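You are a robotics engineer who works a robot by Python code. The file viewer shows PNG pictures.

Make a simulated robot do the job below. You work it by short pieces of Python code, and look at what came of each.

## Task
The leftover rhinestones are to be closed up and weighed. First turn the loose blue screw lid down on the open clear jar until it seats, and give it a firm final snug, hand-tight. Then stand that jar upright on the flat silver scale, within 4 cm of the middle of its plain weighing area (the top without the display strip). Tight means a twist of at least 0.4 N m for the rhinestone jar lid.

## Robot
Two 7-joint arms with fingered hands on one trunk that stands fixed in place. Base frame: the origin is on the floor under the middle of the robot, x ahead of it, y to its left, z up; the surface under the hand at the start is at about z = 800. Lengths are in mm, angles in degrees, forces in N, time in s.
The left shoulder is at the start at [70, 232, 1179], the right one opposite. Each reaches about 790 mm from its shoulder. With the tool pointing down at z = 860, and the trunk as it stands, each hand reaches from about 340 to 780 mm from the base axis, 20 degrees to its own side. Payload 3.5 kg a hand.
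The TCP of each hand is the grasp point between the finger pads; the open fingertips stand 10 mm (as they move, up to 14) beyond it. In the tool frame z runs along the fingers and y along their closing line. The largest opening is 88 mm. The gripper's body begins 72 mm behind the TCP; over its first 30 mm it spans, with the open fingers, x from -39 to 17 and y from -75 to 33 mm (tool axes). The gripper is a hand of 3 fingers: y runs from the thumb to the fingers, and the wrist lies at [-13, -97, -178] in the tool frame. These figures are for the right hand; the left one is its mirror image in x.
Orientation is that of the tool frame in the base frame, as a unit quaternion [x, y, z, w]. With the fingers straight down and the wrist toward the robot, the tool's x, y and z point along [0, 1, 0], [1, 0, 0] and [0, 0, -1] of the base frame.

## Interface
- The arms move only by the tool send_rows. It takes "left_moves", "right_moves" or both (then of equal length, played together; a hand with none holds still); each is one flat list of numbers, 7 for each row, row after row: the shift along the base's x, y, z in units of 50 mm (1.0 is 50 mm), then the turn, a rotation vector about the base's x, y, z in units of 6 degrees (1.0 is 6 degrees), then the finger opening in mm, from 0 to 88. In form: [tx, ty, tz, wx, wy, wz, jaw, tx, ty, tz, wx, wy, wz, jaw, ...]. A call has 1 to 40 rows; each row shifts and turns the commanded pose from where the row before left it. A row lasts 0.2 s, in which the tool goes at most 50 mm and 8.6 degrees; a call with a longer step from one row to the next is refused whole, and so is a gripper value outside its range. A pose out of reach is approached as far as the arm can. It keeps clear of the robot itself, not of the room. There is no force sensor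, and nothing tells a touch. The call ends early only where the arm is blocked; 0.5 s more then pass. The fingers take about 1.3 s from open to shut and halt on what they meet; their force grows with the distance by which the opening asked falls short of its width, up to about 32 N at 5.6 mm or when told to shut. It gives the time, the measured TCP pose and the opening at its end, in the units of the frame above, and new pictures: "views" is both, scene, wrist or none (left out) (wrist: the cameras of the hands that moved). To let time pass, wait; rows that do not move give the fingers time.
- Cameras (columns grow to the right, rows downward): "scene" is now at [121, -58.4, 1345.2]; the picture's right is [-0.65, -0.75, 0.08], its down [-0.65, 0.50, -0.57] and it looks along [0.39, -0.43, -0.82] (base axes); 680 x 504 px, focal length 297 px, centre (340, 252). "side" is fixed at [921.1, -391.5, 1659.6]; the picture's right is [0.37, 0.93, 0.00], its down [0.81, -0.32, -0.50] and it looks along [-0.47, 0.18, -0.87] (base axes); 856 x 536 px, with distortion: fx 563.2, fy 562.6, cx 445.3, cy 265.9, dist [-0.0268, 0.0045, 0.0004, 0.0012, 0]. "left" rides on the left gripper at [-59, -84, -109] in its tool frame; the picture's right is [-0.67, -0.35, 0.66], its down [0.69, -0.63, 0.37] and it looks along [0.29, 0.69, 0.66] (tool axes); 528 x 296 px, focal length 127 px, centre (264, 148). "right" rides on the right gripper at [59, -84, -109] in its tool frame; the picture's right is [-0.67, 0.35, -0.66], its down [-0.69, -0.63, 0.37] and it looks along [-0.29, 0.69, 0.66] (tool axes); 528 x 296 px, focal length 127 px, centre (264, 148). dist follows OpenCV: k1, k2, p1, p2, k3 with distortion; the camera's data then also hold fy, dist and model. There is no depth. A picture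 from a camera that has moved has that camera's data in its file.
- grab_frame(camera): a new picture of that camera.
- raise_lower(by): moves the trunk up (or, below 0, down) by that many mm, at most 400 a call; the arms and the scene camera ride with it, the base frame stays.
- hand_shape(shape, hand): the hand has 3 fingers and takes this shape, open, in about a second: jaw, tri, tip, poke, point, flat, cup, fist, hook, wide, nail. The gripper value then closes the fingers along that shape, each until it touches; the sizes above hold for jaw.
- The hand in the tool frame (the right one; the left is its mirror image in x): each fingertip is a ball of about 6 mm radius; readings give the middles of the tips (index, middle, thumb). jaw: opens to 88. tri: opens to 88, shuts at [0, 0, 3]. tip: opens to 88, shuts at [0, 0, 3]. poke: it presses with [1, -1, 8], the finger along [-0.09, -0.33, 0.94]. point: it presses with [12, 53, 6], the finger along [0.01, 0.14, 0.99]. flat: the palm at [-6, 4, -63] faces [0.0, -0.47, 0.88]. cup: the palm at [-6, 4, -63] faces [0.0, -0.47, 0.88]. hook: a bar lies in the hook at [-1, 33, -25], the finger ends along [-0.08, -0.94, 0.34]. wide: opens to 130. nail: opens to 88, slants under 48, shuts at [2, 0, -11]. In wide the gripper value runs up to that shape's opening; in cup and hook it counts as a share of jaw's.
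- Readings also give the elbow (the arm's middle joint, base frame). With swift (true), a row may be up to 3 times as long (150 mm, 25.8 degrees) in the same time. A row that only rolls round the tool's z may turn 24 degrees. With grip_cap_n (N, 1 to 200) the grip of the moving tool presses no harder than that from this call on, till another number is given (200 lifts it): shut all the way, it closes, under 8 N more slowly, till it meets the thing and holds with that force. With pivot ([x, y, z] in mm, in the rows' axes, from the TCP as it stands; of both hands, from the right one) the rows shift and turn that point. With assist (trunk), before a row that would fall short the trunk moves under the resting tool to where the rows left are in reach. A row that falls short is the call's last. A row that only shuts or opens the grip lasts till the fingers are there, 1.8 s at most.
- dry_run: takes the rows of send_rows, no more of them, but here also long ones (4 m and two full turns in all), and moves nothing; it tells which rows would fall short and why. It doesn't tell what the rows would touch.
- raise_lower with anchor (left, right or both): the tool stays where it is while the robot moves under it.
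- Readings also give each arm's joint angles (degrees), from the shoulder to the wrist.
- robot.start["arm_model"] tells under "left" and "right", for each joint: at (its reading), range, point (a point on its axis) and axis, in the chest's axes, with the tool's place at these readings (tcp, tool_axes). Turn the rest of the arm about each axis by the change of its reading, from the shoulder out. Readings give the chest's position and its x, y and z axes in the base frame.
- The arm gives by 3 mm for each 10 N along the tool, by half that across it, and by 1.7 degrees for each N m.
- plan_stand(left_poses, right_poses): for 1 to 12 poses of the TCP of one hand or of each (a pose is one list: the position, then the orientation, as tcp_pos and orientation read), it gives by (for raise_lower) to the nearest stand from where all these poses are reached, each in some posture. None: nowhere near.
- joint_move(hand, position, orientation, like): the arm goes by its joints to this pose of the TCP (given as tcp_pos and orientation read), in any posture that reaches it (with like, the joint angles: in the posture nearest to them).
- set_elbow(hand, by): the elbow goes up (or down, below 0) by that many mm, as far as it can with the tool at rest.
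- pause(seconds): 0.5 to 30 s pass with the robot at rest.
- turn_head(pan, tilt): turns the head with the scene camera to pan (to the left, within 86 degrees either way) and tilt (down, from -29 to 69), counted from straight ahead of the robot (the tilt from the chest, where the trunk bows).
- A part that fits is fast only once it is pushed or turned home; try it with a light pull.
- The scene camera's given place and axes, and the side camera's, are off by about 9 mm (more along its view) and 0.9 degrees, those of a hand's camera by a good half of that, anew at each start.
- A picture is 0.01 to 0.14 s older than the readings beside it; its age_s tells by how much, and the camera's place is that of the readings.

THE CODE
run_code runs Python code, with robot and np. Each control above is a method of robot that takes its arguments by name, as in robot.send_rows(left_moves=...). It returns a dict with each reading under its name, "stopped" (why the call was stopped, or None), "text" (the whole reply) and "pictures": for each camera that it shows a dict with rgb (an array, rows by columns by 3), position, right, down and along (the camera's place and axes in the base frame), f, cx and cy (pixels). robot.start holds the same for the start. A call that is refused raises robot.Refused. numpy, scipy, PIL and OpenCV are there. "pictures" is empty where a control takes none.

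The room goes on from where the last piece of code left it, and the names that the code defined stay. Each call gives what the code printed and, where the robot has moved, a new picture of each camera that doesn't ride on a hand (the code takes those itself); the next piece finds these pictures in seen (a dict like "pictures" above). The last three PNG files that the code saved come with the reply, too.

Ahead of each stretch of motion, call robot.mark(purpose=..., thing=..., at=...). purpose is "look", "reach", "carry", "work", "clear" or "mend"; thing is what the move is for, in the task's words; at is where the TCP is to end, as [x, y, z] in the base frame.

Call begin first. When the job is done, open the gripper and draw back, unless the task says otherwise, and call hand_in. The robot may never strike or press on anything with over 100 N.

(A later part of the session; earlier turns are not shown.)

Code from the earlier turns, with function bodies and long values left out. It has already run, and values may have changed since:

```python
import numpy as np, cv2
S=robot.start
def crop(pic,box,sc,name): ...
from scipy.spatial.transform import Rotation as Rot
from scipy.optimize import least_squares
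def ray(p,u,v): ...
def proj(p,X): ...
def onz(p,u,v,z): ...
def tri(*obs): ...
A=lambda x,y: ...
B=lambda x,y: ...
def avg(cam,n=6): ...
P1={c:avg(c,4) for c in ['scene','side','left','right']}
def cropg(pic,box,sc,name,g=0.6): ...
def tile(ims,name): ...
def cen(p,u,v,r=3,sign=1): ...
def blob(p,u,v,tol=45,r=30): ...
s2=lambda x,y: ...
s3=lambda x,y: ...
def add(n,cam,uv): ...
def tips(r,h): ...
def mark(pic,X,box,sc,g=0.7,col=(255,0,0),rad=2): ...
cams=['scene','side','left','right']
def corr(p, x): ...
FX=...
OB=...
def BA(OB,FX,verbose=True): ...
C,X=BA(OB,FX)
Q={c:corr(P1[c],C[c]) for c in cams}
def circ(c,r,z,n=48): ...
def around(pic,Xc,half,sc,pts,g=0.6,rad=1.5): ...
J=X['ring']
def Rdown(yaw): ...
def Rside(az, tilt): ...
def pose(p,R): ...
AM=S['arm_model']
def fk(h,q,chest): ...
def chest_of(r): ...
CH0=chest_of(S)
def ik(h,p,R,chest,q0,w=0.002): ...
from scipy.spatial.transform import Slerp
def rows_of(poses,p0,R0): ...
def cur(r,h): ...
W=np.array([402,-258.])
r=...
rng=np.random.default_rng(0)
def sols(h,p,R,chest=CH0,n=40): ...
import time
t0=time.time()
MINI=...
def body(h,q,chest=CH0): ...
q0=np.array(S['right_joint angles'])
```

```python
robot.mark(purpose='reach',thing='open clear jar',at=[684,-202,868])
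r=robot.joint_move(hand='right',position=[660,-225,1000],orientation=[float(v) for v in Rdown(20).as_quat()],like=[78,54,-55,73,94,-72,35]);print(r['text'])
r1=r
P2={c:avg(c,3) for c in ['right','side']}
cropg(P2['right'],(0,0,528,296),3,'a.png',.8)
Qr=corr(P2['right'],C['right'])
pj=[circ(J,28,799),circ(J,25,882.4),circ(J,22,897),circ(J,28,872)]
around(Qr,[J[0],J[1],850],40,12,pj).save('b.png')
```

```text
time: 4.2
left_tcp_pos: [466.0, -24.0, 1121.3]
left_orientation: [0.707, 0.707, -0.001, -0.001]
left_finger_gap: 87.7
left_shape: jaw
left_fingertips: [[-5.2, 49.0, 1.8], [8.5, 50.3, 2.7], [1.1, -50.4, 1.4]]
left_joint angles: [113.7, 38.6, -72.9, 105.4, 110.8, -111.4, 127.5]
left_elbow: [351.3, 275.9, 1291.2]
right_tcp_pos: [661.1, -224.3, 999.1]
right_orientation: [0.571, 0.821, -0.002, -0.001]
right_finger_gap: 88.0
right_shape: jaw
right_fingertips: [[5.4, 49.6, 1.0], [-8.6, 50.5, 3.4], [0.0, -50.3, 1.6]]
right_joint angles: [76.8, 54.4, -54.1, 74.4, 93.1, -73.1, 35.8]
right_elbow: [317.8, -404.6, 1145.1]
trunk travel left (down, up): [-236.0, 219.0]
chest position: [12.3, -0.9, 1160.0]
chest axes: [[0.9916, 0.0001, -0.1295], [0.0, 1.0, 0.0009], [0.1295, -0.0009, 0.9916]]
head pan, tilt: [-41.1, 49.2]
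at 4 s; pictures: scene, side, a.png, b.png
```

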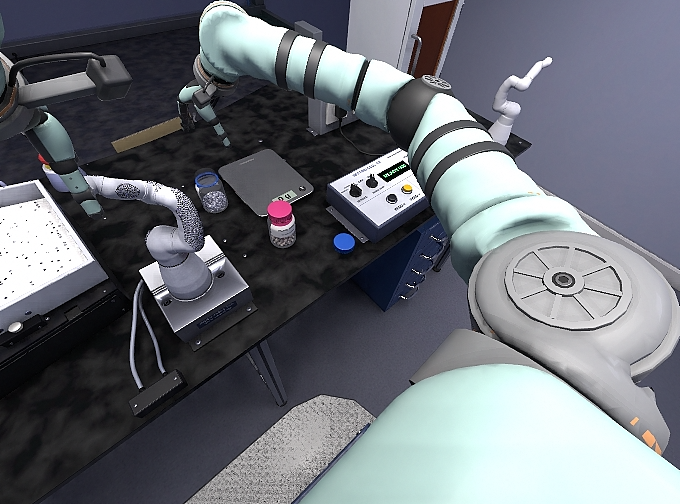

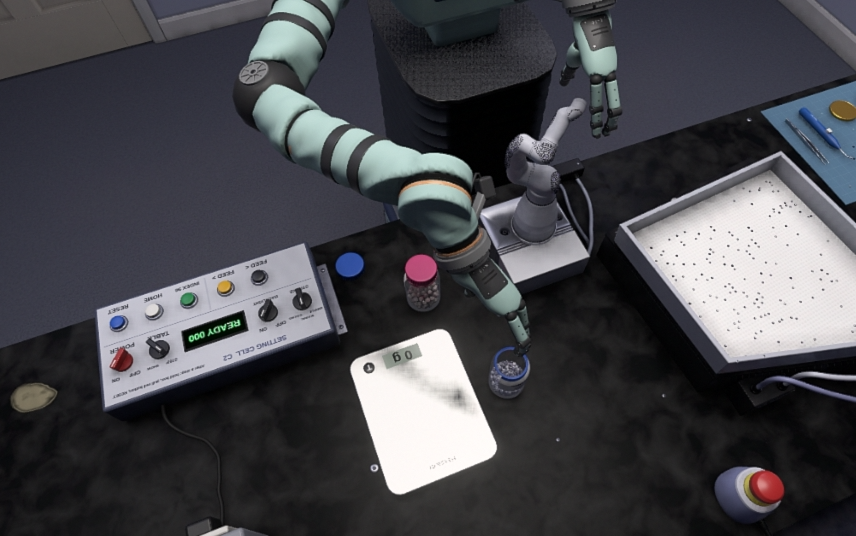

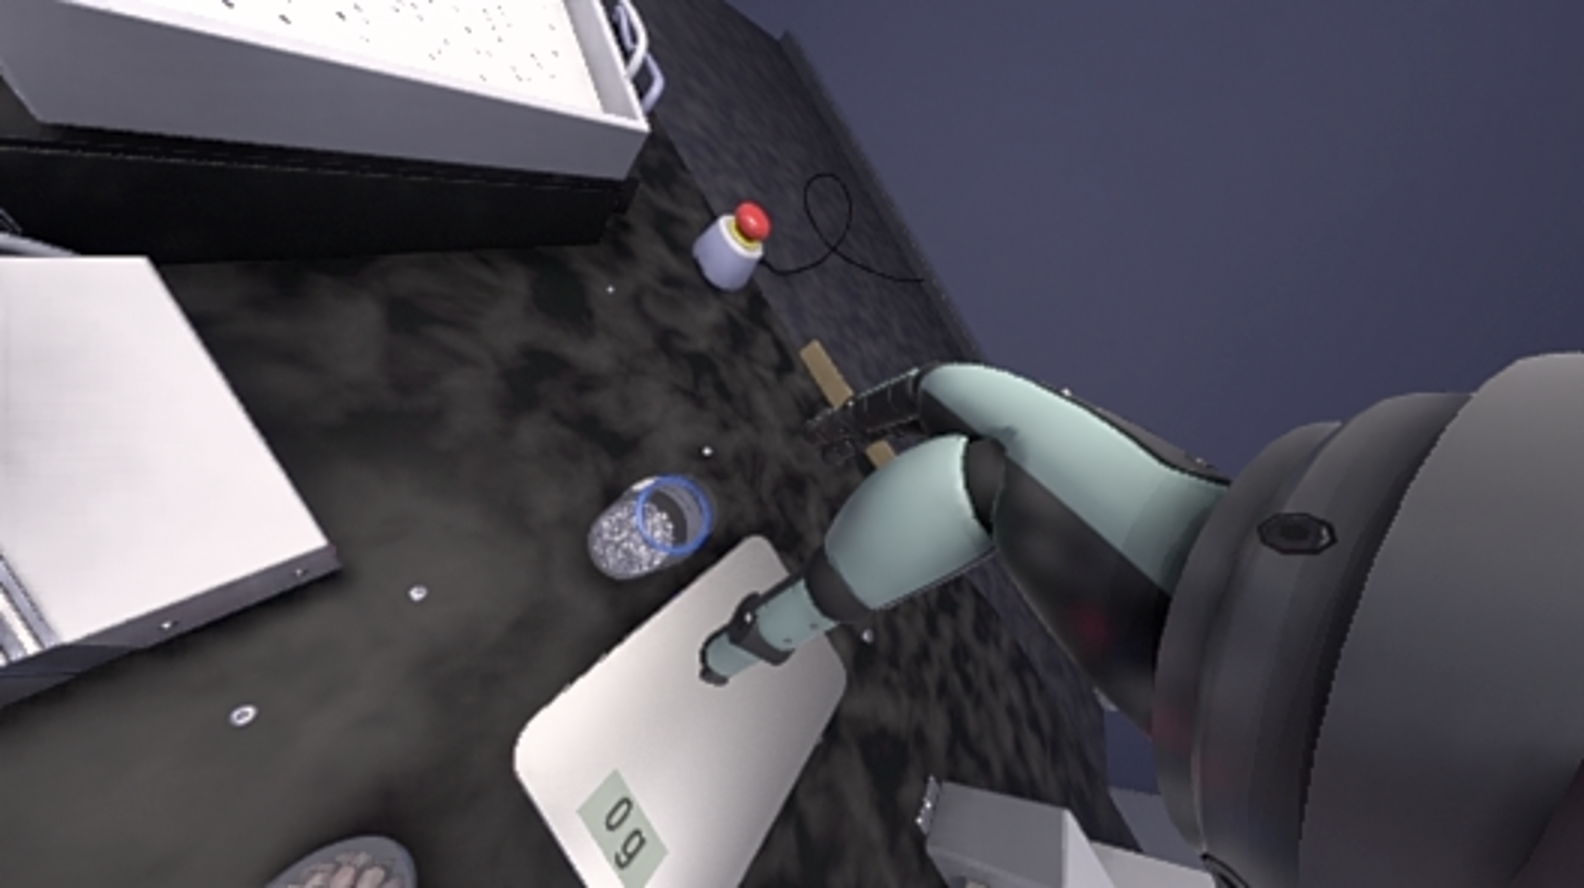

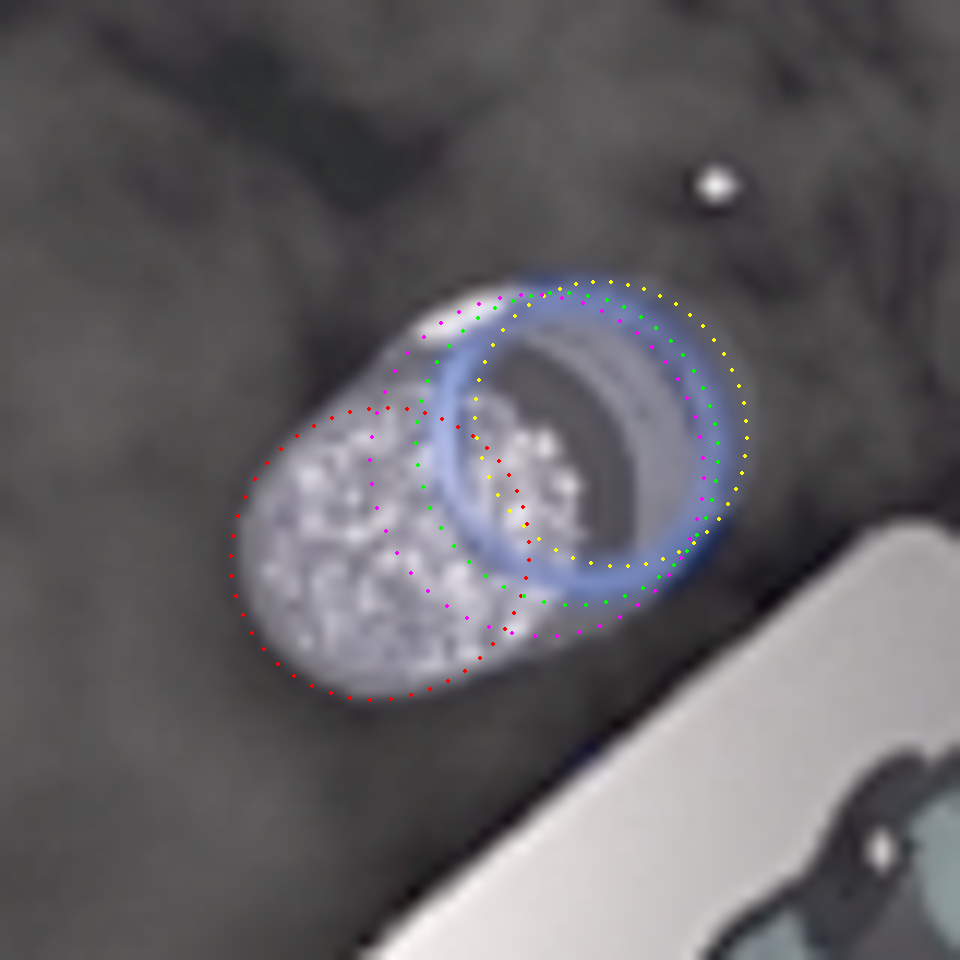

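```python
p=P2['right']
new={'s1':cen(p,*s3(418,592),r=5),'s2':cen(p,*s3(243,714),r=6),'s4':cen(p,*s3(707,451)),'s5':cen(p,*s3(610,289)),'s3':cen(p,*s3(866,636))}
for n,uv in new.items(): OB.append((p,'right',n,uv,0.5))
OB.append((p,'right','estop',blob(p,*s3(753,222),tol=60)[:2],1.0))
C,X=BA(OB,FX,False)
for c in cams: print(c,C[c])
for n in ['lid','ring','pink','s1','s2','s4','tare']: print(n,X[n])
Q={c:corr(P1[c],C[c]) for c in cams};Qr=corr(p,C['right'])
# ring fit by blue-ness
from scipy.ndimage import map_coordinates,gaussian_filter
from scipy.optimize import minimize
def blue(p): a=p['rgb'].astype(float);return gaussian_filter(a[...,2]-a[...,0],0.5)
def ringfit(views,x0):
    Bs=[blue(v) for v in views]
    def f(x):
        s=0
        for v,b in zip(views,Bs):
            uv=proj(v,circ(x,x[3],x[2],90));s+=map_coordinates(b,[uv[:,1],uv[:,0]],order=3,prefilter=False).mean()
        return -s
    r=minimize(f,x0,method='Nelder-Mead',options=dict(xatol=.02,fatol=.001,initial_simplex=np.vstack([x0,x0+np.eye(4)*1.5])));return r.x,r.fun
print(ringfit([Qr,Q['side'],Q['scene'],Q['right'],Q['left']],np.array([*X['ring'],23.5])))
print(ringfit([Qr,Q['side']],np.array([*X['ring'],23.5])))
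print(ringfit([Q['scene'],Q['side']],np.array([*X['ring'],23.5])))
J=X['ring'];Pk=X['pink']
pj=[circ(J,28,799),circ(J,22,897),circ(J,28,872)]
tile([around(Qr,[J[0],J[1],850],30,12,pj,g=.45),around(Q['scene'],[Pk[0],Pk[1],855],32,12,[circ(Pk,28,799),circ(Pk,25,Pk[2]),circ(Pk,25,885),circ(Pk,28,870)])],'b.png')
```

```text
scene [ 4.41 -1.43 -6.48  0.47 -0.1   0.14]
side [-0.05 -0.77  1.5   0.04 -0.37 -0.02]
left [-1.87 -0.37 -3.8   0.15  0.43 -0.15]
right [-0.11 -2.11  3.2   0.07 -0.15  0.47]
lid [ 398.33 -371.68  815.72]
ring [ 684.34 -202.04  882.67]
pink [ 497.62 -271.81  901.21]
s1 [ 574.42 -165.61  799.45]
s2 [ 510.57 -179.11  799.56]
s4 [ 795.59 -167.9   799.82]
tare [ 592.15 -396.11  820.86]
(array([ 684.92, -201.99,  882.79,   22.57]), np.float64(-303.39723454260644))
(array([ 685.11, -202.29,  884.05,   22.77]), np.float64(-125.18882024150274))
(array([ 684.63, -201.82,  882.52,   22.72]), np.float64(-132.89064286516617))
at 4 s; pictures: b.png
```

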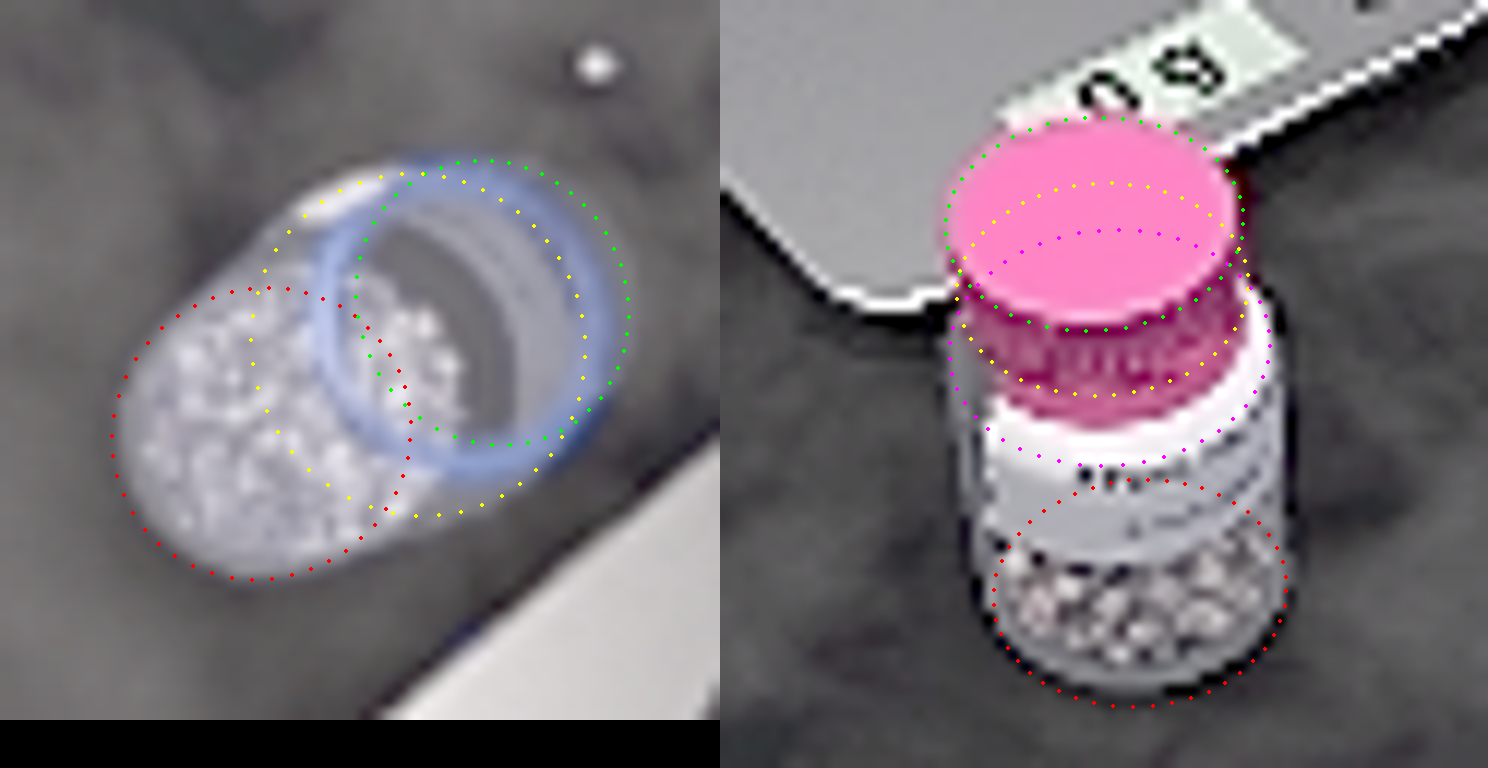

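```python
from scipy.interpolate import PchipInterpolator,CubicSpline
from scipy.spatial.transform import RotationSpline
def path(p0,R0,j0,wps,n,ease=True):
    # wps: (pos,R,jaw); smooth path in n rows
    P=np.array([p0]+[w[0] for w in wps],float);Rs=[R0]+[w[1] for w in wps];Jw=[j0]+[w[2] for w in wps]
    d=[max(np.linalg.norm(P[i+1]-P[i]),np.degrees((Rs[i+1]*Rs[i].inv()).magnitude())*5.8,1e-3) for i in range(len(wps))]
    s=np.r_[0,np.cumsum(d)];u=np.arange(1,n+1)/n
    if ease:
        v=np.minimum(1,np.minimum((np.arange(n)+.8)/2.2,(n-np.arange(n)-.35)/3.));u=np.cumsum(v)/v.sum()
    u=np.minimum(u*s[-1],s[-1])
    pp=PchipInterpolator(s,P)(u);sl=Slerp(s,Rot.concatenate(Rs))(u);jj=np.interp(u,s,Jw)
    return [(pp[i],sl[i],jj[i]) for i in range(n)]
def chk(m):
    a=np.array(m).reshape(-1,7);return len(a),round(np.linalg.norm(a[:,:3],axis=1).max()*50,1),round(np.linalg.norm(a[:,3:6],axis=1).max()*6,1)
W=np.array([399,-256.]);J=np.array([684.8,-202,882.7])
RL=Rside(-76,25);zl=RL.as_matrix()[:,2]
PL=np.array([*W,838.])+np.array([zl[0],zl[1],0])*3
cmd={'left':(np.array([466,-24,1121.3]),cur(r,'left')[1]),'right':(np.array([660,-225,1000.]),Rdown(20))}
sl=Slerp([0,1],Rot.concatenate([cmd['left'][1],RL]))
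pl=path(*cmd['left'],88,[([458,15,1150],sl(0),88),([400,35,1160],sl(.1),88),([335,-20,1110],sl(.35),88),([325,-130,1000],sl(.75),88),([365,-215,895],RL,88),(PL,RL,88)],22)
ml=rows_of(pl,*cmd['left']);print(chk(ml))
PJ=np.array([684.3,-200.6,894.])
pr=path(*cmd['right'],88,[([682,-203,945],Rdown(20),74),(PJ,Rdown(20),68)],7);pr+= [pr[-1]]*(22-7)
mr=rows_of(pr,*cmd['right']);print(chk(mr))
print(robot.dry_run(left_moves=ml,right_moves=mr)['text'])
q=np.array(r['left_joint angles']);ch=chest_of(r)
for p_,R_,_ in pl:
    q,e=ik('left',p_,R_,ch,q,w=0.05);b=body('left',q,ch)
    print(p_.round(0),q.round(0),round(e,1),'mini',np.linalg.norm(b[:,None]-MINI[None],axis=2).min().round(),'far',b[1].round(0),'elb',b[7].round(0))
```

```text
(22, np.float64(34.9), np.float64(5.0))
(22, np.float64(23.4), np.float64(0.0))
left hand would fall short: row 9, 10, 11, 12, 13, 14, 15, 16, 17, 18 (row 9: joint 7 at its end (1 is at the shoulder); short by 8.0 mm and 1.0 degrees; another posture of the arm reaches the last pose; with assist the robot looks for a place from which the rows are in reach)
left fingertips at the last pose, as now bent (base frame): [[448.0, -249.0, 843.0], [448.0, -244.0, 830.0], [351.0, -270.0, 839.0]]
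right fingertips at the last pose, as now bent (base frame): [[729.0, -179.0, 892.0], [734.0, -192.0, 891.0], [637.0, -218.0, 893.0]]
[ 466.  -13. 1129.] [ 114.   40.  -72.  106.  112. -112.  126.] 0.0 mini 18.0 far [ 521.  -13. 1129.] elb [ 347.  285. 1291.]
[ 462.    7. 1145.] [ 114.   44.  -71.  108.  114. -112.  125.] 0.0 mini 43.0 far [ 517.    7. 1144.] elb [ 339.  305. 1299.]
[ 449.   22. 1154.] [ 115.   49.  -70.  113.  116. -112.  127.] 0.0 mini 62.0 far [ 504.   22. 1154.] elb [ 331.  325. 1305.]
[ 417.   33. 1159.] [ 116.   53.  -69.  121.  118. -110.  132.] 0.0 mini 74.0 far [ 472.   34. 1159.] elb [ 318.  345. 1314.]
[ 390.   33. 1159.] [ 117.   56.  -68.  127.  118. -108.  139.] 0.0 mini 76.0 far [ 445.   35. 1159.] elb [ 309.  356. 1320.]
[ 365.   20. 1147.] [ 117.   55.  -68.  133.  115. -106.  148.] 0.0 mini 71.0 far [ 420.   23. 1148.] elb [ 311.  352. 1320.]
[ 345.   -1. 1128.] [ 117.   51.  -69.  138.  110. -104.  159.] 0.0 mini 69.0 far [ 399.    3. 1129.] elb [ 321.  334. 1317.]
[ 335.  -21. 1109.] [ 116.   47.  -71.  140.  102. -104.  168.] 0.0 mini 73.0 far [ 389.  -17. 1110.] elb [ 333.  314. 1306.]
[ 331.  -41. 1090.] [123.  46. -83. 141.  91. -90. 172.] 5.9 mini 78.0 far [ 388.  -36. 1092.] elb [ 322.  299. 1335.]
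[ 329.  -62. 1070.] [  81.   29.  -55.  141.   90. -130.  172.] 15.2 mini 78.0 far [ 390.  -59. 1070.] elb [ 365.  280. 1116.]
[ 327.  -84. 1048.] [  54.    4.  -48.  139.   82. -164.  172.] 3.2 mini 76.0 far [ 382.  -77. 1049.] elb [288. 197. 960.]
[ 326. -106. 1026.] [  57.    8.  -57.  137.   63. -144.  168.] 0.1 mini 77.0 far [ 380.  -97. 1028.] elb [300. 215. 971.]
[ 325. -126. 1004.] [  59.   11.  -65.  134.   49. -129.  168.] 0.1 mini 78.0 far [ 379. -116. 1006.] elb [305. 225. 976.]
[ 327. -145.  982.] [  60.   12.  -71.  130.   39. -119.  170.] 0.0 mini 86.0 far [ 381. -135.  984.] elb [307. 226. 978.]
[ 334. -164.  960.] [  60.   11.  -76.  124.   30. -110.  172.] 0.0 mini 92.0 far [ 387. -152.  961.] elb [306. 225. 978.]
[ 343. -181.  938.] [  58.   10.  -79.  118.   20. -101.  172.] 0.0 mini 92.0 far [ 397. -169.  939.] elb [298. 221. 968.]
[ 355. -199.  916.] [ 55.   8. -80. 111.  11. -92. 172.] 0.0 mini 94.0 far [ 408. -186.  916.] elb [286. 215. 955.]
[ 365. -216.  894.] [ 52.   6. -80. 103.   2. -83. 172.] 0.0 mini 106.0 far [ 419. -202.  894.] elb [270. 207. 941.]
[ 377. -232.  873.] [ 52.   3. -80.  95.  -2. -77. 172.] 0.0 mini 122.0 far [ 430. -219.  873.] elb [265. 192. 938.]
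[ 389. -247.  854.] [ 51.  -0. -80.  87.  -6. -72. 172.] 0.0 mini 133.0 far [ 442. -233.  854.] elb [260. 178. 937.]
[ 397. -255.  843.] [ 51.  -2. -80.  82.  -8. -68. 172.] 0.0 mini 138.0 far [ 450. -242.  843.] elb [256. 169. 936.]
[ 400. -259.  838.] [ 51.  -3. -79.  80.  -9. -66. 172.] 0.0 mini 140.0 far [ 453. -245.  838.] elb [254. 165. 936.]
at 4 s; pictures: scene, side
```

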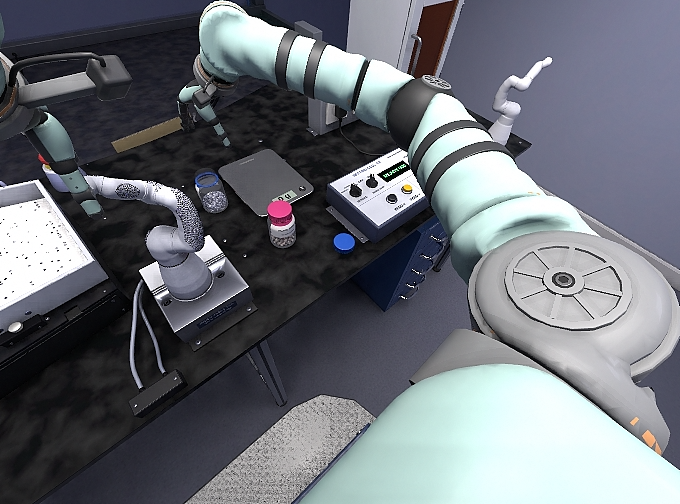

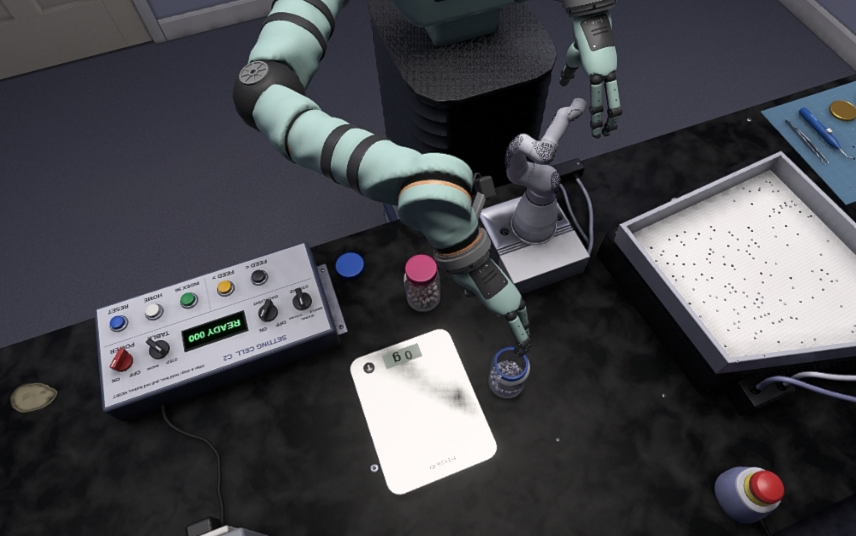

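```python
for az,t in [(-76,25),(-85,25),(-80,35)]:
    s=sols('left',PL,Rside(az,t),ch,n=16);print(az,t)
    for a in sorted(s,key=lambda a:(a[0][5]>0,a[1][2])): print('   ',a[0].round(0),a[1].round(0),round(a[2]))
for az in [-76,-84]:
  RL=Rside(az,25);sl=Slerp([0,1],Rot.concatenate([cmd['left'][1],RL]))
  for fr in [(.2,.6,.95),(.3,.8,1),(0.05,.2,.5)]:
    pl=path(*cmd['left'],88,[([458,15,1150],sl(0),88),([400,40,1155],sl(fr[0]),88),([338,-20,1080],sl(fr[1]),88),([328,-130,970],sl(fr[2]),88),([365,-215,890],RL,88),(PL,RL,88)],22)
    ml=rows_of(pl,*cmd['left']);print(az,fr,chk(ml),robot.dry_run(left_moves=ml)['text'].split('\n')[0][:220])
```

```text
-76 25
    [ 16. -20. -48.  79. -29. -39. 118.] [101. 115. 885.] 3
    [ 33.  -9. -63.  80. -21. -54. 147.] [180. 154. 893.] 14
    [ 35.  -8. -65.  80. -20. -55. 149.] [187. 156. 896.] 15
    [ 35.  -8. -65.  80. -20. -56. 150.] [190. 157. 897.] 15
    [ 44.  -4. -73.  80. -14. -62. 163.] [228. 164. 917.] 9
    [  68.   -2.  -95.   80.    3.  -75. -166.] [303. 148. 996.] 6
    [  74.   -3. -100.   80.    8.  -77. -158.] [ 314.  137. 1019.] 14
-85 25
    [ 24. -12. -51.  81. -11. -38. 112.] [143. 146. 882.] 11
    [ 13. -22. -40.  80.  -5. -33.  82.] [ 90. 106. 888.] 1
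    [ 12. -23. -39.  80.  -4. -32.  80.] [ 87. 104. 889.] 0
    [ 12. -23. -39.  80.  -4. -32.  80.] [ 87. 104. 889.] 0
    [ 35.  -5. -62.  81. -13. -44. 135.] [196. 171. 896.] 18
    [ 56.   2. -82.  82.  -8. -56. 170.] [280. 181. 955.] 2
    [  80.    0. -105.   81.    3.  -65. -156.] [ 331.  143. 1047.] 16
    [  18.  -17.  -45.   80.  153.   35. -101.] [115. 127. 882.] 6
    [  18.  -17.  -45.   80.  153.   35. -101.] [115. 127. 882.] 6
    [ 67.   2. -93.  82. 144.  60. -27.] [310. 170. 995.] 20
    [  80.    0. -105.   82.  148.   65.  -12.] [ 331.  144. 1046.] 16
-80 35
    [ 21. -19. -49.  81. -13. -53. 108.] [123. 114. 890.] 4
    [ 16. -23. -45.  81. -15. -49. 100.] [103. 100. 893.] 0
    [ 16. -23. -45.  81. -15. -49. 100.] [103. 100. 893.] 0
    [ 34. -10. -60.  82.  -7. -61. 130.] [185. 145. 899.] 13
    [ 50.  -4. -73.  82.   2. -68. 151.] [250. 161. 934.] 19
    [ 52.  -3. -75.  82.   4. -69. 155.] [260. 162. 942.] 17
-76 (0.2, 0.6, 0.95) (22, np.float64(34.4), np.float64(5.5)) left hand would fall short: row 8, 9, 10, 11, 13 (row 8: joint 4 at its end (1 is at the shoulder); short by 8.0 mm and 1.0 degrees; another posture of the arm reaches the last pose; with assist the robot looks for a pla
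-76 (0.3, 0.8, 1) (22, np.float64(39.6), np.float64(6.2)) left hand would fall short: row 8, 9, 10, 11, 12 (row 8: joint 4 at its end (1 is at the shoulder); short by 7.0 mm and 2.0 degrees; another posture of the arm reaches the last pose; with assist the robot looks for a pla
-76 (0.05, 0.2, 0.5) (22, np.float64(39.7), np.float64(5.7)) left hand would fall short: row 10, 11, 12, 13, 14, 15, 16, 17, 18 (row 10: joint 7 at its end (1 is at the shoulder); short by 30.0 mm and 4.0 degrees; another posture of the arm reaches the last pose; with assist the r
-84 (0.2, 0.6, 0.95) (22, np.float64(34.1), np.float64(5.5)) left hand would fall short: row 8, 9, 10, 11 (row 8: joint 4 at its end (1 is at the shoulder); short by 6.0 mm and 1.0 degrees; another posture of the arm reaches the last pose; with assist the robot looks for a place f
-84 (0.3, 0.8, 1) (22, np.float64(39.3), np.float64(6.1)) left hand would fall short: row 9, 10, 11 (row 9: joint 4 at its end (1 is at the shoulder); short by 25.0 mm and 6.0 degrees; another posture of the arm reaches the last pose; with assist the robot looks for a place fro
-84 (0.05, 0.2, 0.5) (22, np.float64(39.6), np.float64(5.6)) left hand would fall short: row 10, 11 (row 10: joint 7 at its end (1 is at the shoulder); short by 6.0 mm and 1.0 degrees; another posture of the arm reaches the last pose; with assist the robot looks for a place from w
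at 4 s; pictures: scene, side
```

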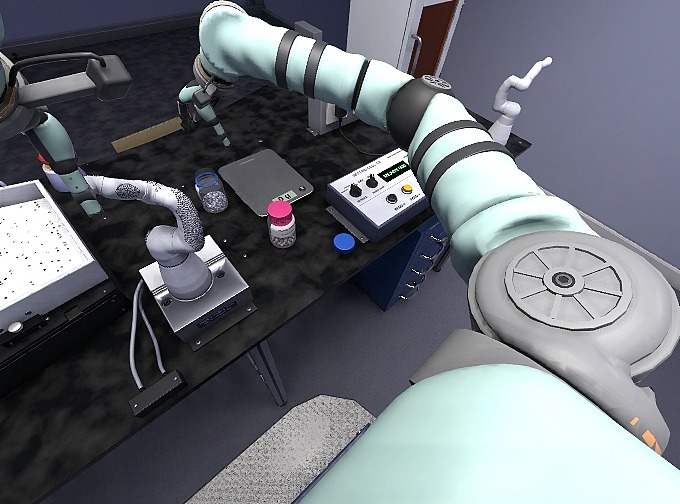

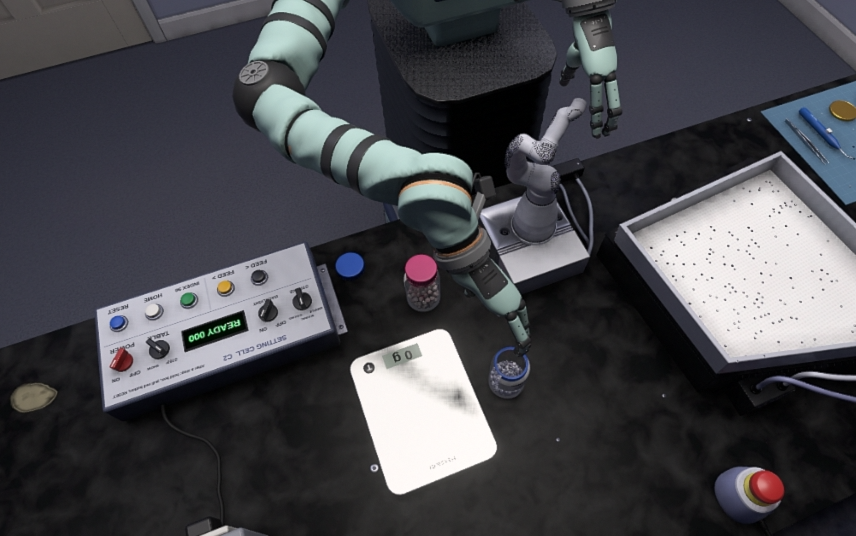

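```python
RL=Rside(-82,27);zl=RL.as_matrix()[:,2];PL=np.array([*W,838.])+np.array([zl[0],zl[1],0])*3
qs=np.array(r['left_joint angles']);rgL=np.array(AM['left']['range'])
qe,e=ik('left',PL,RL,ch,np.array([45,-2,-70,81,-10,-55,150.]),w=0.02);print(qe,e)
q1,e=ik('left',np.array([458,18,1150.]),cmd['left'][1],ch,qs,w=0.05)
N=9
BASEC=np.array([[404,-136,850],[404,-70,850],[404,0,850],[470,-136,850],[497,-272,890]],float)
def cost(x):
    Qs=np.vstack([q1,x.reshape(-1,7),qe]);res=[]
    Bd=np.array([body('left',q,ch) for q in Qs])
    res.append(0.15*np.diff(Qs,axis=0).ravel());res.append(0.3*np.diff(np.vstack([qs-0.0*(q1-qs),Qs]),2,axis=0).ravel())
    res.append(0.05*np.diff(Bd[:,0],2,axis=0).ravel());res.append(0.03*np.diff(Bd[:,0],axis=0).ravel())
    m=np.minimum(Qs[1:-1]-rgL[:,0],rgL[:,1]-Qs[1:-1]);res.append(1.5*np.clip(np.array([10,10,10,7,10,10,14])-m,0,None).ravel())
    d=np.linalg.norm(Bd[1:-1,:,None]-MINI[None,None],axis=3).min(2);need=np.array([75,72,72,85,85,90,105,110,110,110,110,110]);res.append(np.clip(need-d,0,None).ravel())
    d=np.linalg.norm(Bd[1:-1,:5,None]-BASEC[None,None],axis=3).min(2);res.append(np.clip(55-d,0,None).ravel())
    res.append(0.5*np.clip(245-Bd[1:-1,7:,0],0,None).ravel())
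    return np.concatenate(res)
x0=np.linspace(q1,qe,N+2)[1:-1];x0[:,3]+=35*np.sin(np.pi*np.arange(1,N+1)/(N+1))
t0=time.time();o=least_squares(cost,x0.ravel(),max_nfev=25);print(time.time()-t0,o.cost)
Qs=np.vstack([q1,o.x.reshape(-1,7),qe]);wps=[]
for q in Qs:
    p_,R_,pts,_=fk('left',q,ch);b=body('left',q,ch);wps.append((p_,Rot.from_matrix(R_),88))
    print(p_.round(0),R_[:,2],R_[:,1],q.round(0),'mini',np.linalg.norm(b[:,None]-MINI[None],axis=2).min().round(),'elb',b[7].round(0))
wps[-1]=(PL,RL,88)
pl=path(*cmd['left'],88,wps,22);ml=rows_of(pl,*cmd['left']);print(chk(ml),robot.dry_run(left_moves=ml,right_moves=mr)['text'])
```

```text
[ 43.53  -2.83 -70.25  81.65  -9.94 -54.93 150.99] 0.0003075709240713845
4.86728310585022 93.46393968376698
[ 458.   18. 1150.] [-0.  0. -1.] [ 1.  0. -0.] [ 115.   47.  -71.  110.  115. -112.  125.] mini 55.0 elb [ 335.  316. 1302.]
[ 405.   17. 1177.] [ 0.06 -0.04 -1.  ] [ 0.99 -0.13  0.07] [ 117.   51.  -65.  122.  117. -111.  126.] mini 72.0 elb [ 319.  335. 1319.]
[ 345.  -18. 1149.] [ 0.03 -0.09 -1.  ] [ 0.95 -0.32  0.05] [ 115.   47.  -62.  130.  114. -107.  129.] mini 72.0 elb [ 332.  317. 1308.]
[ 316.  -63. 1100.] [-0.08 -0.18 -0.98] [ 0.92 -0.4  -0.01] [ 107.   38.  -63.  132.  104. -101.  132.] mini 98.0 elb [ 358.  283. 1262.]
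[ 306. -115. 1051.] [-0.19 -0.31 -0.93] [ 0.91 -0.4  -0.05] [ 98.  28. -66. 128.  89. -96. 135.] mini 103.0 elb [ 373.  250. 1197.]
[ 310. -164. 1007.] [-0.23 -0.45 -0.86] [ 0.94 -0.35 -0.06] [ 88.  20. -69. 122.  73. -91. 138.] mini 100.0 elb [ 371.  226. 1129.]
[ 322. -203.  969.] [-0.21 -0.6  -0.77] [ 0.96 -0.26 -0.06] [ 78.  14. -72. 115.  56. -85. 141.] mini 104.0 elb [ 354.  210. 1067.]
[ 340. -231.  934.] [-0.15 -0.72 -0.68] [ 0.99 -0.15 -0.05] [ 68.   9. -74. 108.  39. -79. 143.] mini 115.0 elb [ 328.  200. 1014.]
[ 360. -248.  901.] [-0.06 -0.81 -0.59] [ 1.   -0.04 -0.04] [ 59.   5. -74. 100.  22. -72. 146.] mini 123.0 elb [297. 192. 971.]
[ 381. -257.  870.] [ 0.04 -0.86 -0.51] [ 1.    0.06 -0.03] [ 51.   1. -73.  91.   6. -63. 148.] mini 136.0 elb [263. 184. 939.]
[ 399. -259.  838.] [ 0.12 -0.88 -0.45] [ 0.99  0.14 -0.  ] [ 44.  -3. -70.  82. -10. -55. 151.] mini 142.0 elb [229. 173. 915.]
(22, np.float64(37.7), np.float64(5.7)) every row is in reach
left fingertips at the last pose, as now bent (base frame): [[448.0, -255.0, 843.0], [449.0, -249.0, 830.0], [350.0, -265.0, 839.0]]
right fingertips at the last pose, as now bent (base frame): [[729.0, -179.0, 892.0], [734.0, -192.0, 891.0], [637.0, -218.0, 893.0]]
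at 4 s; pictures: scene, side
```

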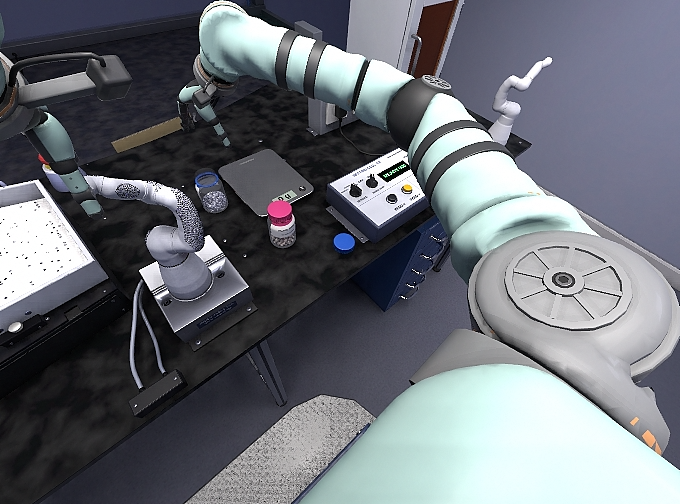

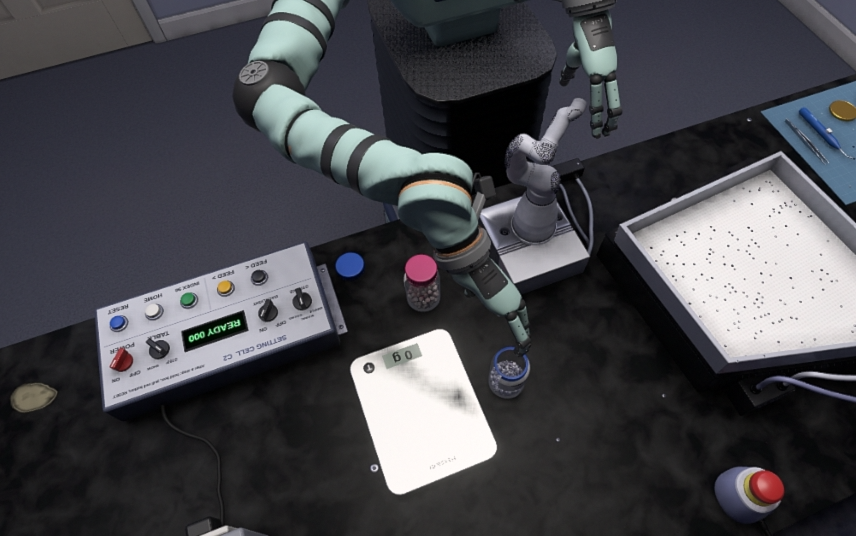

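```python
def go(left=None,right=None,**kw):
    global r
    n=max(len(left or []),len(right or []));a={}
    for h,pp in (('left',left),('right',right)):
        if pp:
            pp=list(pp)+[pp[-1]]*(n-len(pp));a[h+'_moves']=rows_of(pp,*cmd[h])
    r=robot.send_rows(**a,**kw)
    for h,pp in (('left',left),('right',right)):
        if pp: cmd[h]=(np.array(pp[-1][0],float),pp[-1][1])
    rep();return r
def rep():
    print('t',r['time'],'stopped',r['stopped'])
    for h in ['left','right']:
        p,R=cur(r,h);print(h,p,'dpos',p-cmd[h][0],'drot',np.degrees((R*cmd[h][1].inv()).as_rotvec()),'gap',r[h+'_finger_gap'],r[h+'_fingertips'],r[h+'_joint angles'])
pr=path(*cmd['right'],88,[([682,-203,945],Rdown(20),74),(PJ,Rdown(20),66)],10)
robot.mark(purpose='reach',thing='open clear jar',at=[float(v) for v in PJ])
go(pl,pr);print(r['text'])
P3={c:avg(c,3) for c in cams}
Q3={c:corr(P3[c],C[c]) for c in cams}
pj=[circ(J,28,799.5),circ(J,22,898),circ(J,22.7,882.7),tips(r,'right')]
tile([around(Q3['right'],[J[0],J[1],880],60,7,pj,rad=2),around(Q3['scene'],[J[0],J[1],880],40,10,pj,rad=2)],'a.png')
cropg(P3['left'],(0,0,528,296),3,'b.png',.8)
```

```text
t 9.7 stopped None
left [ 400.2 -258.9  838.2] dpos [ 0.83 -0.25  0.2 ] drot [ 0.2  -0.01  0.19] gap 87.7 [[-5.2, 49.0, 1.8], [8.5, 50.3, 2.7], [1.1, -50.4, 1.4]] [47.2, -1.3, -73.7, 83.0, -7.8, -58.0, 156.3]
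right [ 685.6 -201.9  893.4] dpos [ 1.3 -1.3 -0.6] drot [-0.12  0.23  0.36] gap 65.9 [[5.0, 39.2, 3.0], [-9.1, 39.0, 3.0], [0.3, -40.8, 2.5]] [71.3, 42.7, -56.1, 61.2, 83.1, -60.7, 28.2]
time: 9.7
left_tcp_pos: [400.2, -258.9, 838.2]
left_orientation: [0.559, 0.645, -0.341, 0.394]
left_finger_gap: 87.7
left_shape: jaw
left_fingertips: [[-5.2, 49.0, 1.8], [8.5, 50.3, 2.7], [1.1, -50.4, 1.4]]
left_joint angles: [47.2, -1.3, -73.7, 83.0, -7.8, -58.0, 156.3]
left_elbow: [243.0, 177.3, 926.5]
right_tcp_pos: [685.6, -201.9, 893.4]
right_orientation: [0.571, 0.821, -0.002, -0.001]
right_finger_gap: 65.9
right_shape: jaw
right_fingertips: [[5.0, 39.2, 3.0], [-9.1, 39.0, 3.0], [0.3, -40.8, 2.5]]
right_joint angles: [71.3, 42.7, -56.1, 61.2, 83.1, -60.7, 28.2]
right_elbow: [333.8, -360.7, 1091.4]
left joints allow a turn about the tool's z of: [50.0, -30.0]
right joints allow a turn about the tool's z of: [90.0, -40.0]
trunk travel left (down, up): [-236.0, 219.0]
chest position: [11.4, -1.9, 1160.7]
chest axes: [[0.9914, 0.0002, -0.1306], [0.0, 1.0, 0.0012], [0.1306, -0.0012, 0.9914]]
head pan, tilt: [-41.1, 49.2]
at 10 s; pictures: scene, side, a.png, b.png
```

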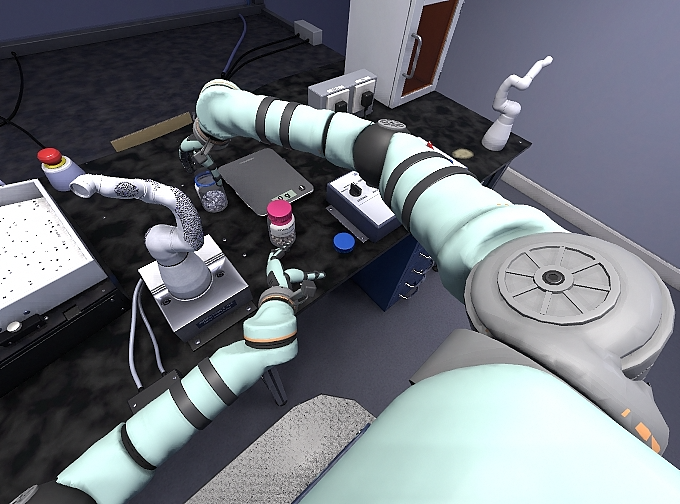

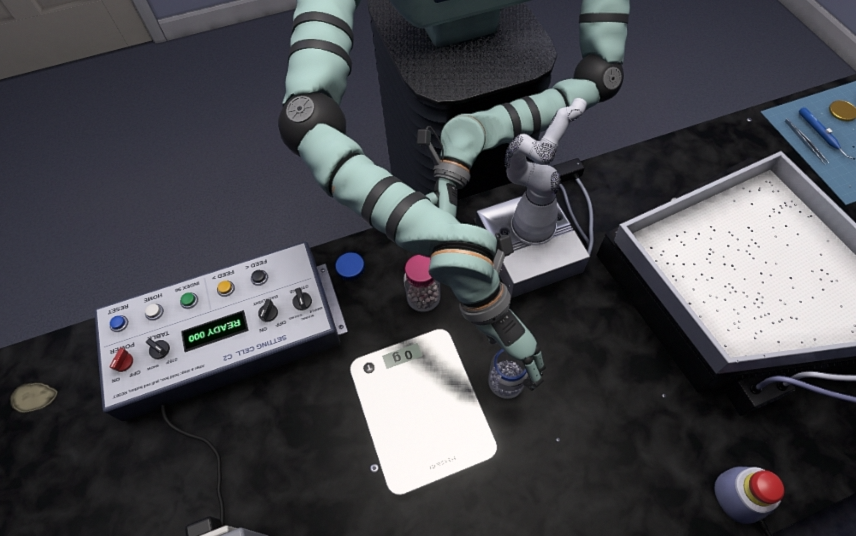

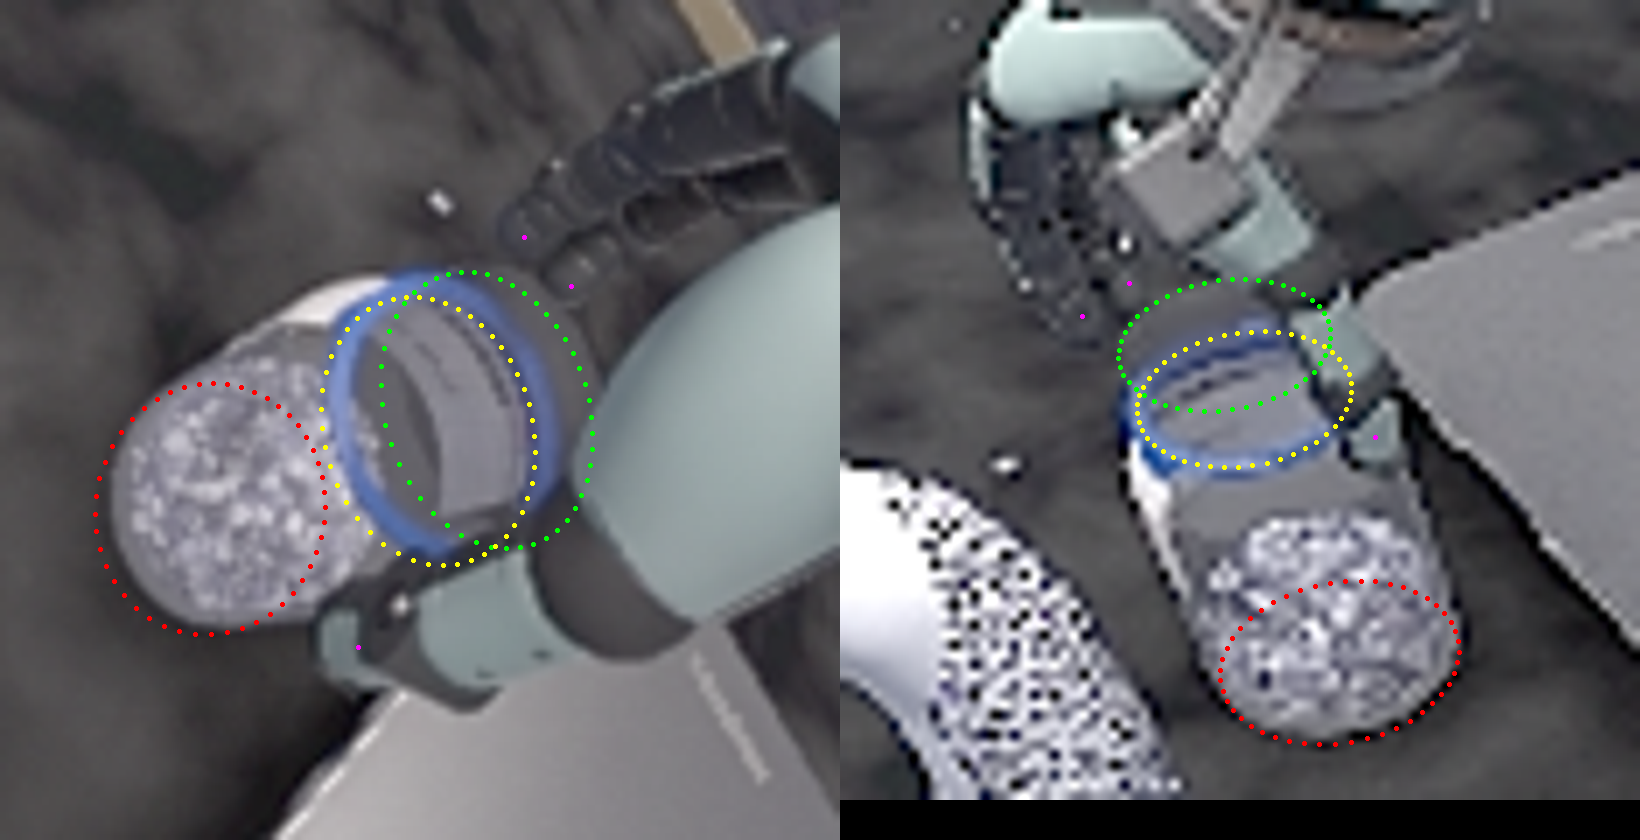

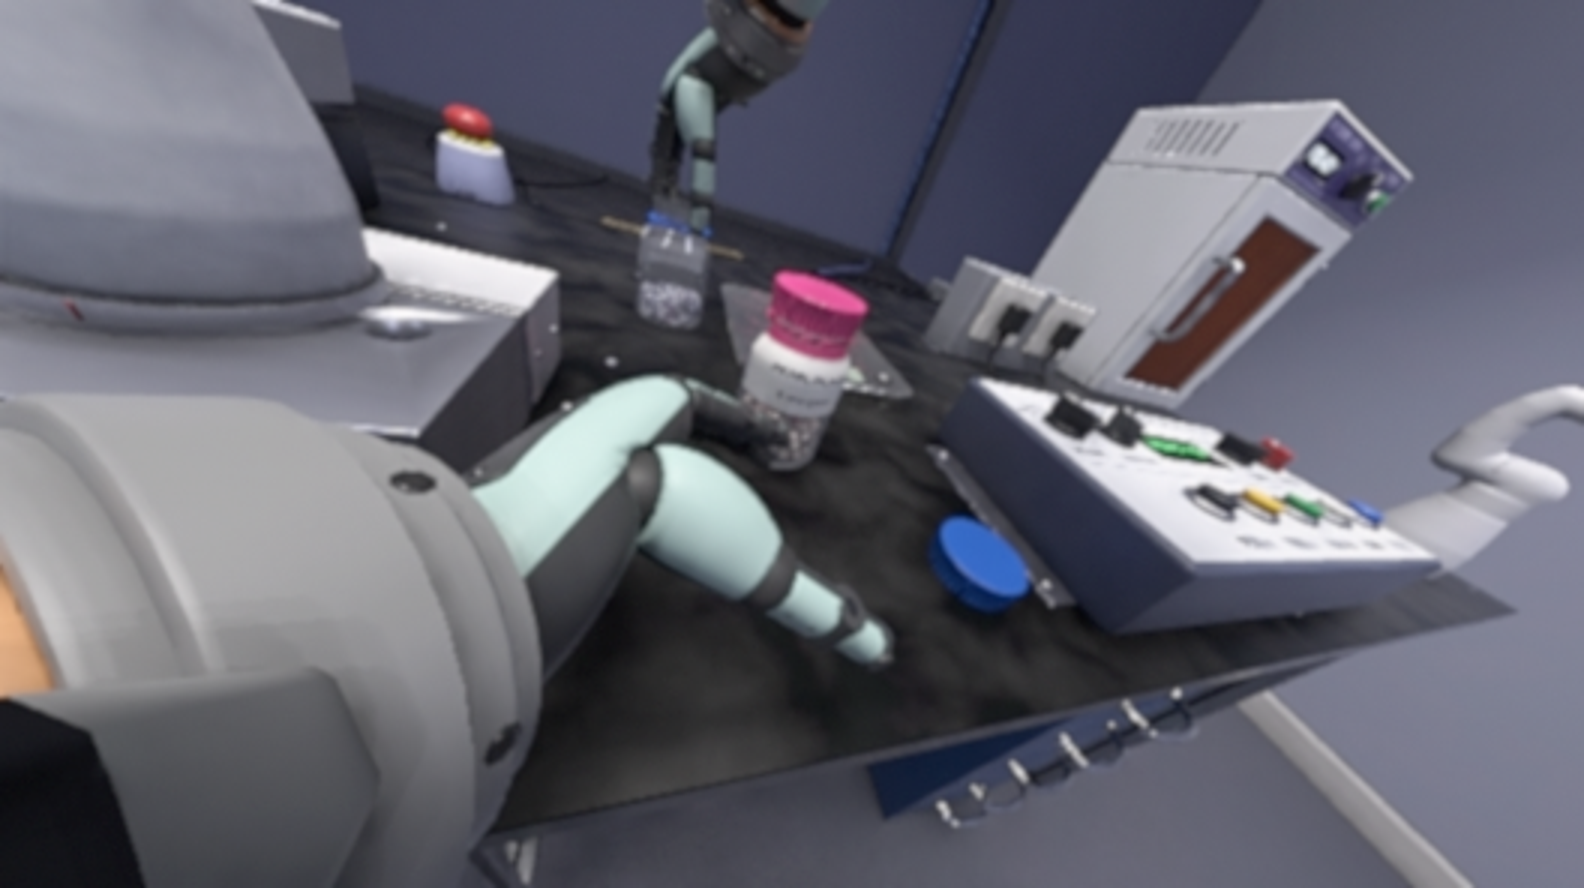

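```python
print(ringfit([Q3['right'],Q3['scene'],Q3['left']],np.array([*J,22.7])))
print(ringfit([Q3['right'],Qr,Q['side']],np.array([*J,22.7])))
print(ringfit([Q3['right'],Q3['left']],np.array([*J,22.7])))
L=X['lid'];Pk=X['pink']
tile([around(Q3['left'],[J[0],J[1],865],32,12,pj,rad=2),around(Q3['left'],[L[0],L[1],810],26,12,[circ(L,25,L[2]),circ(L,25,799.5)],rad=2)],'a.png')
tile([around(Q3['left'],[Pk[0],Pk[1],850],45,10,[circ(Pk,28,799.5),circ(Pk,25,Pk[2]),circ(Pk,25,885),circ(Pk,28,870)],rad=2),around(Q3['side'],[J[0],J[1],880],45,10,pj,rad=2)],'b.png')
```

```text
(array([ 692.14, -202.66,  877.81,   23.01]), np.float64(-147.18538339743833))
(array([ 685.65, -201.93,  885.43,   22.58]), np.float64(-177.20338560693696))
(array([ 692.57, -202.81,  878.02,   23.46]), np.float64(-102.2257049767359))
at 10 s; pictures: a.png, b.png
```

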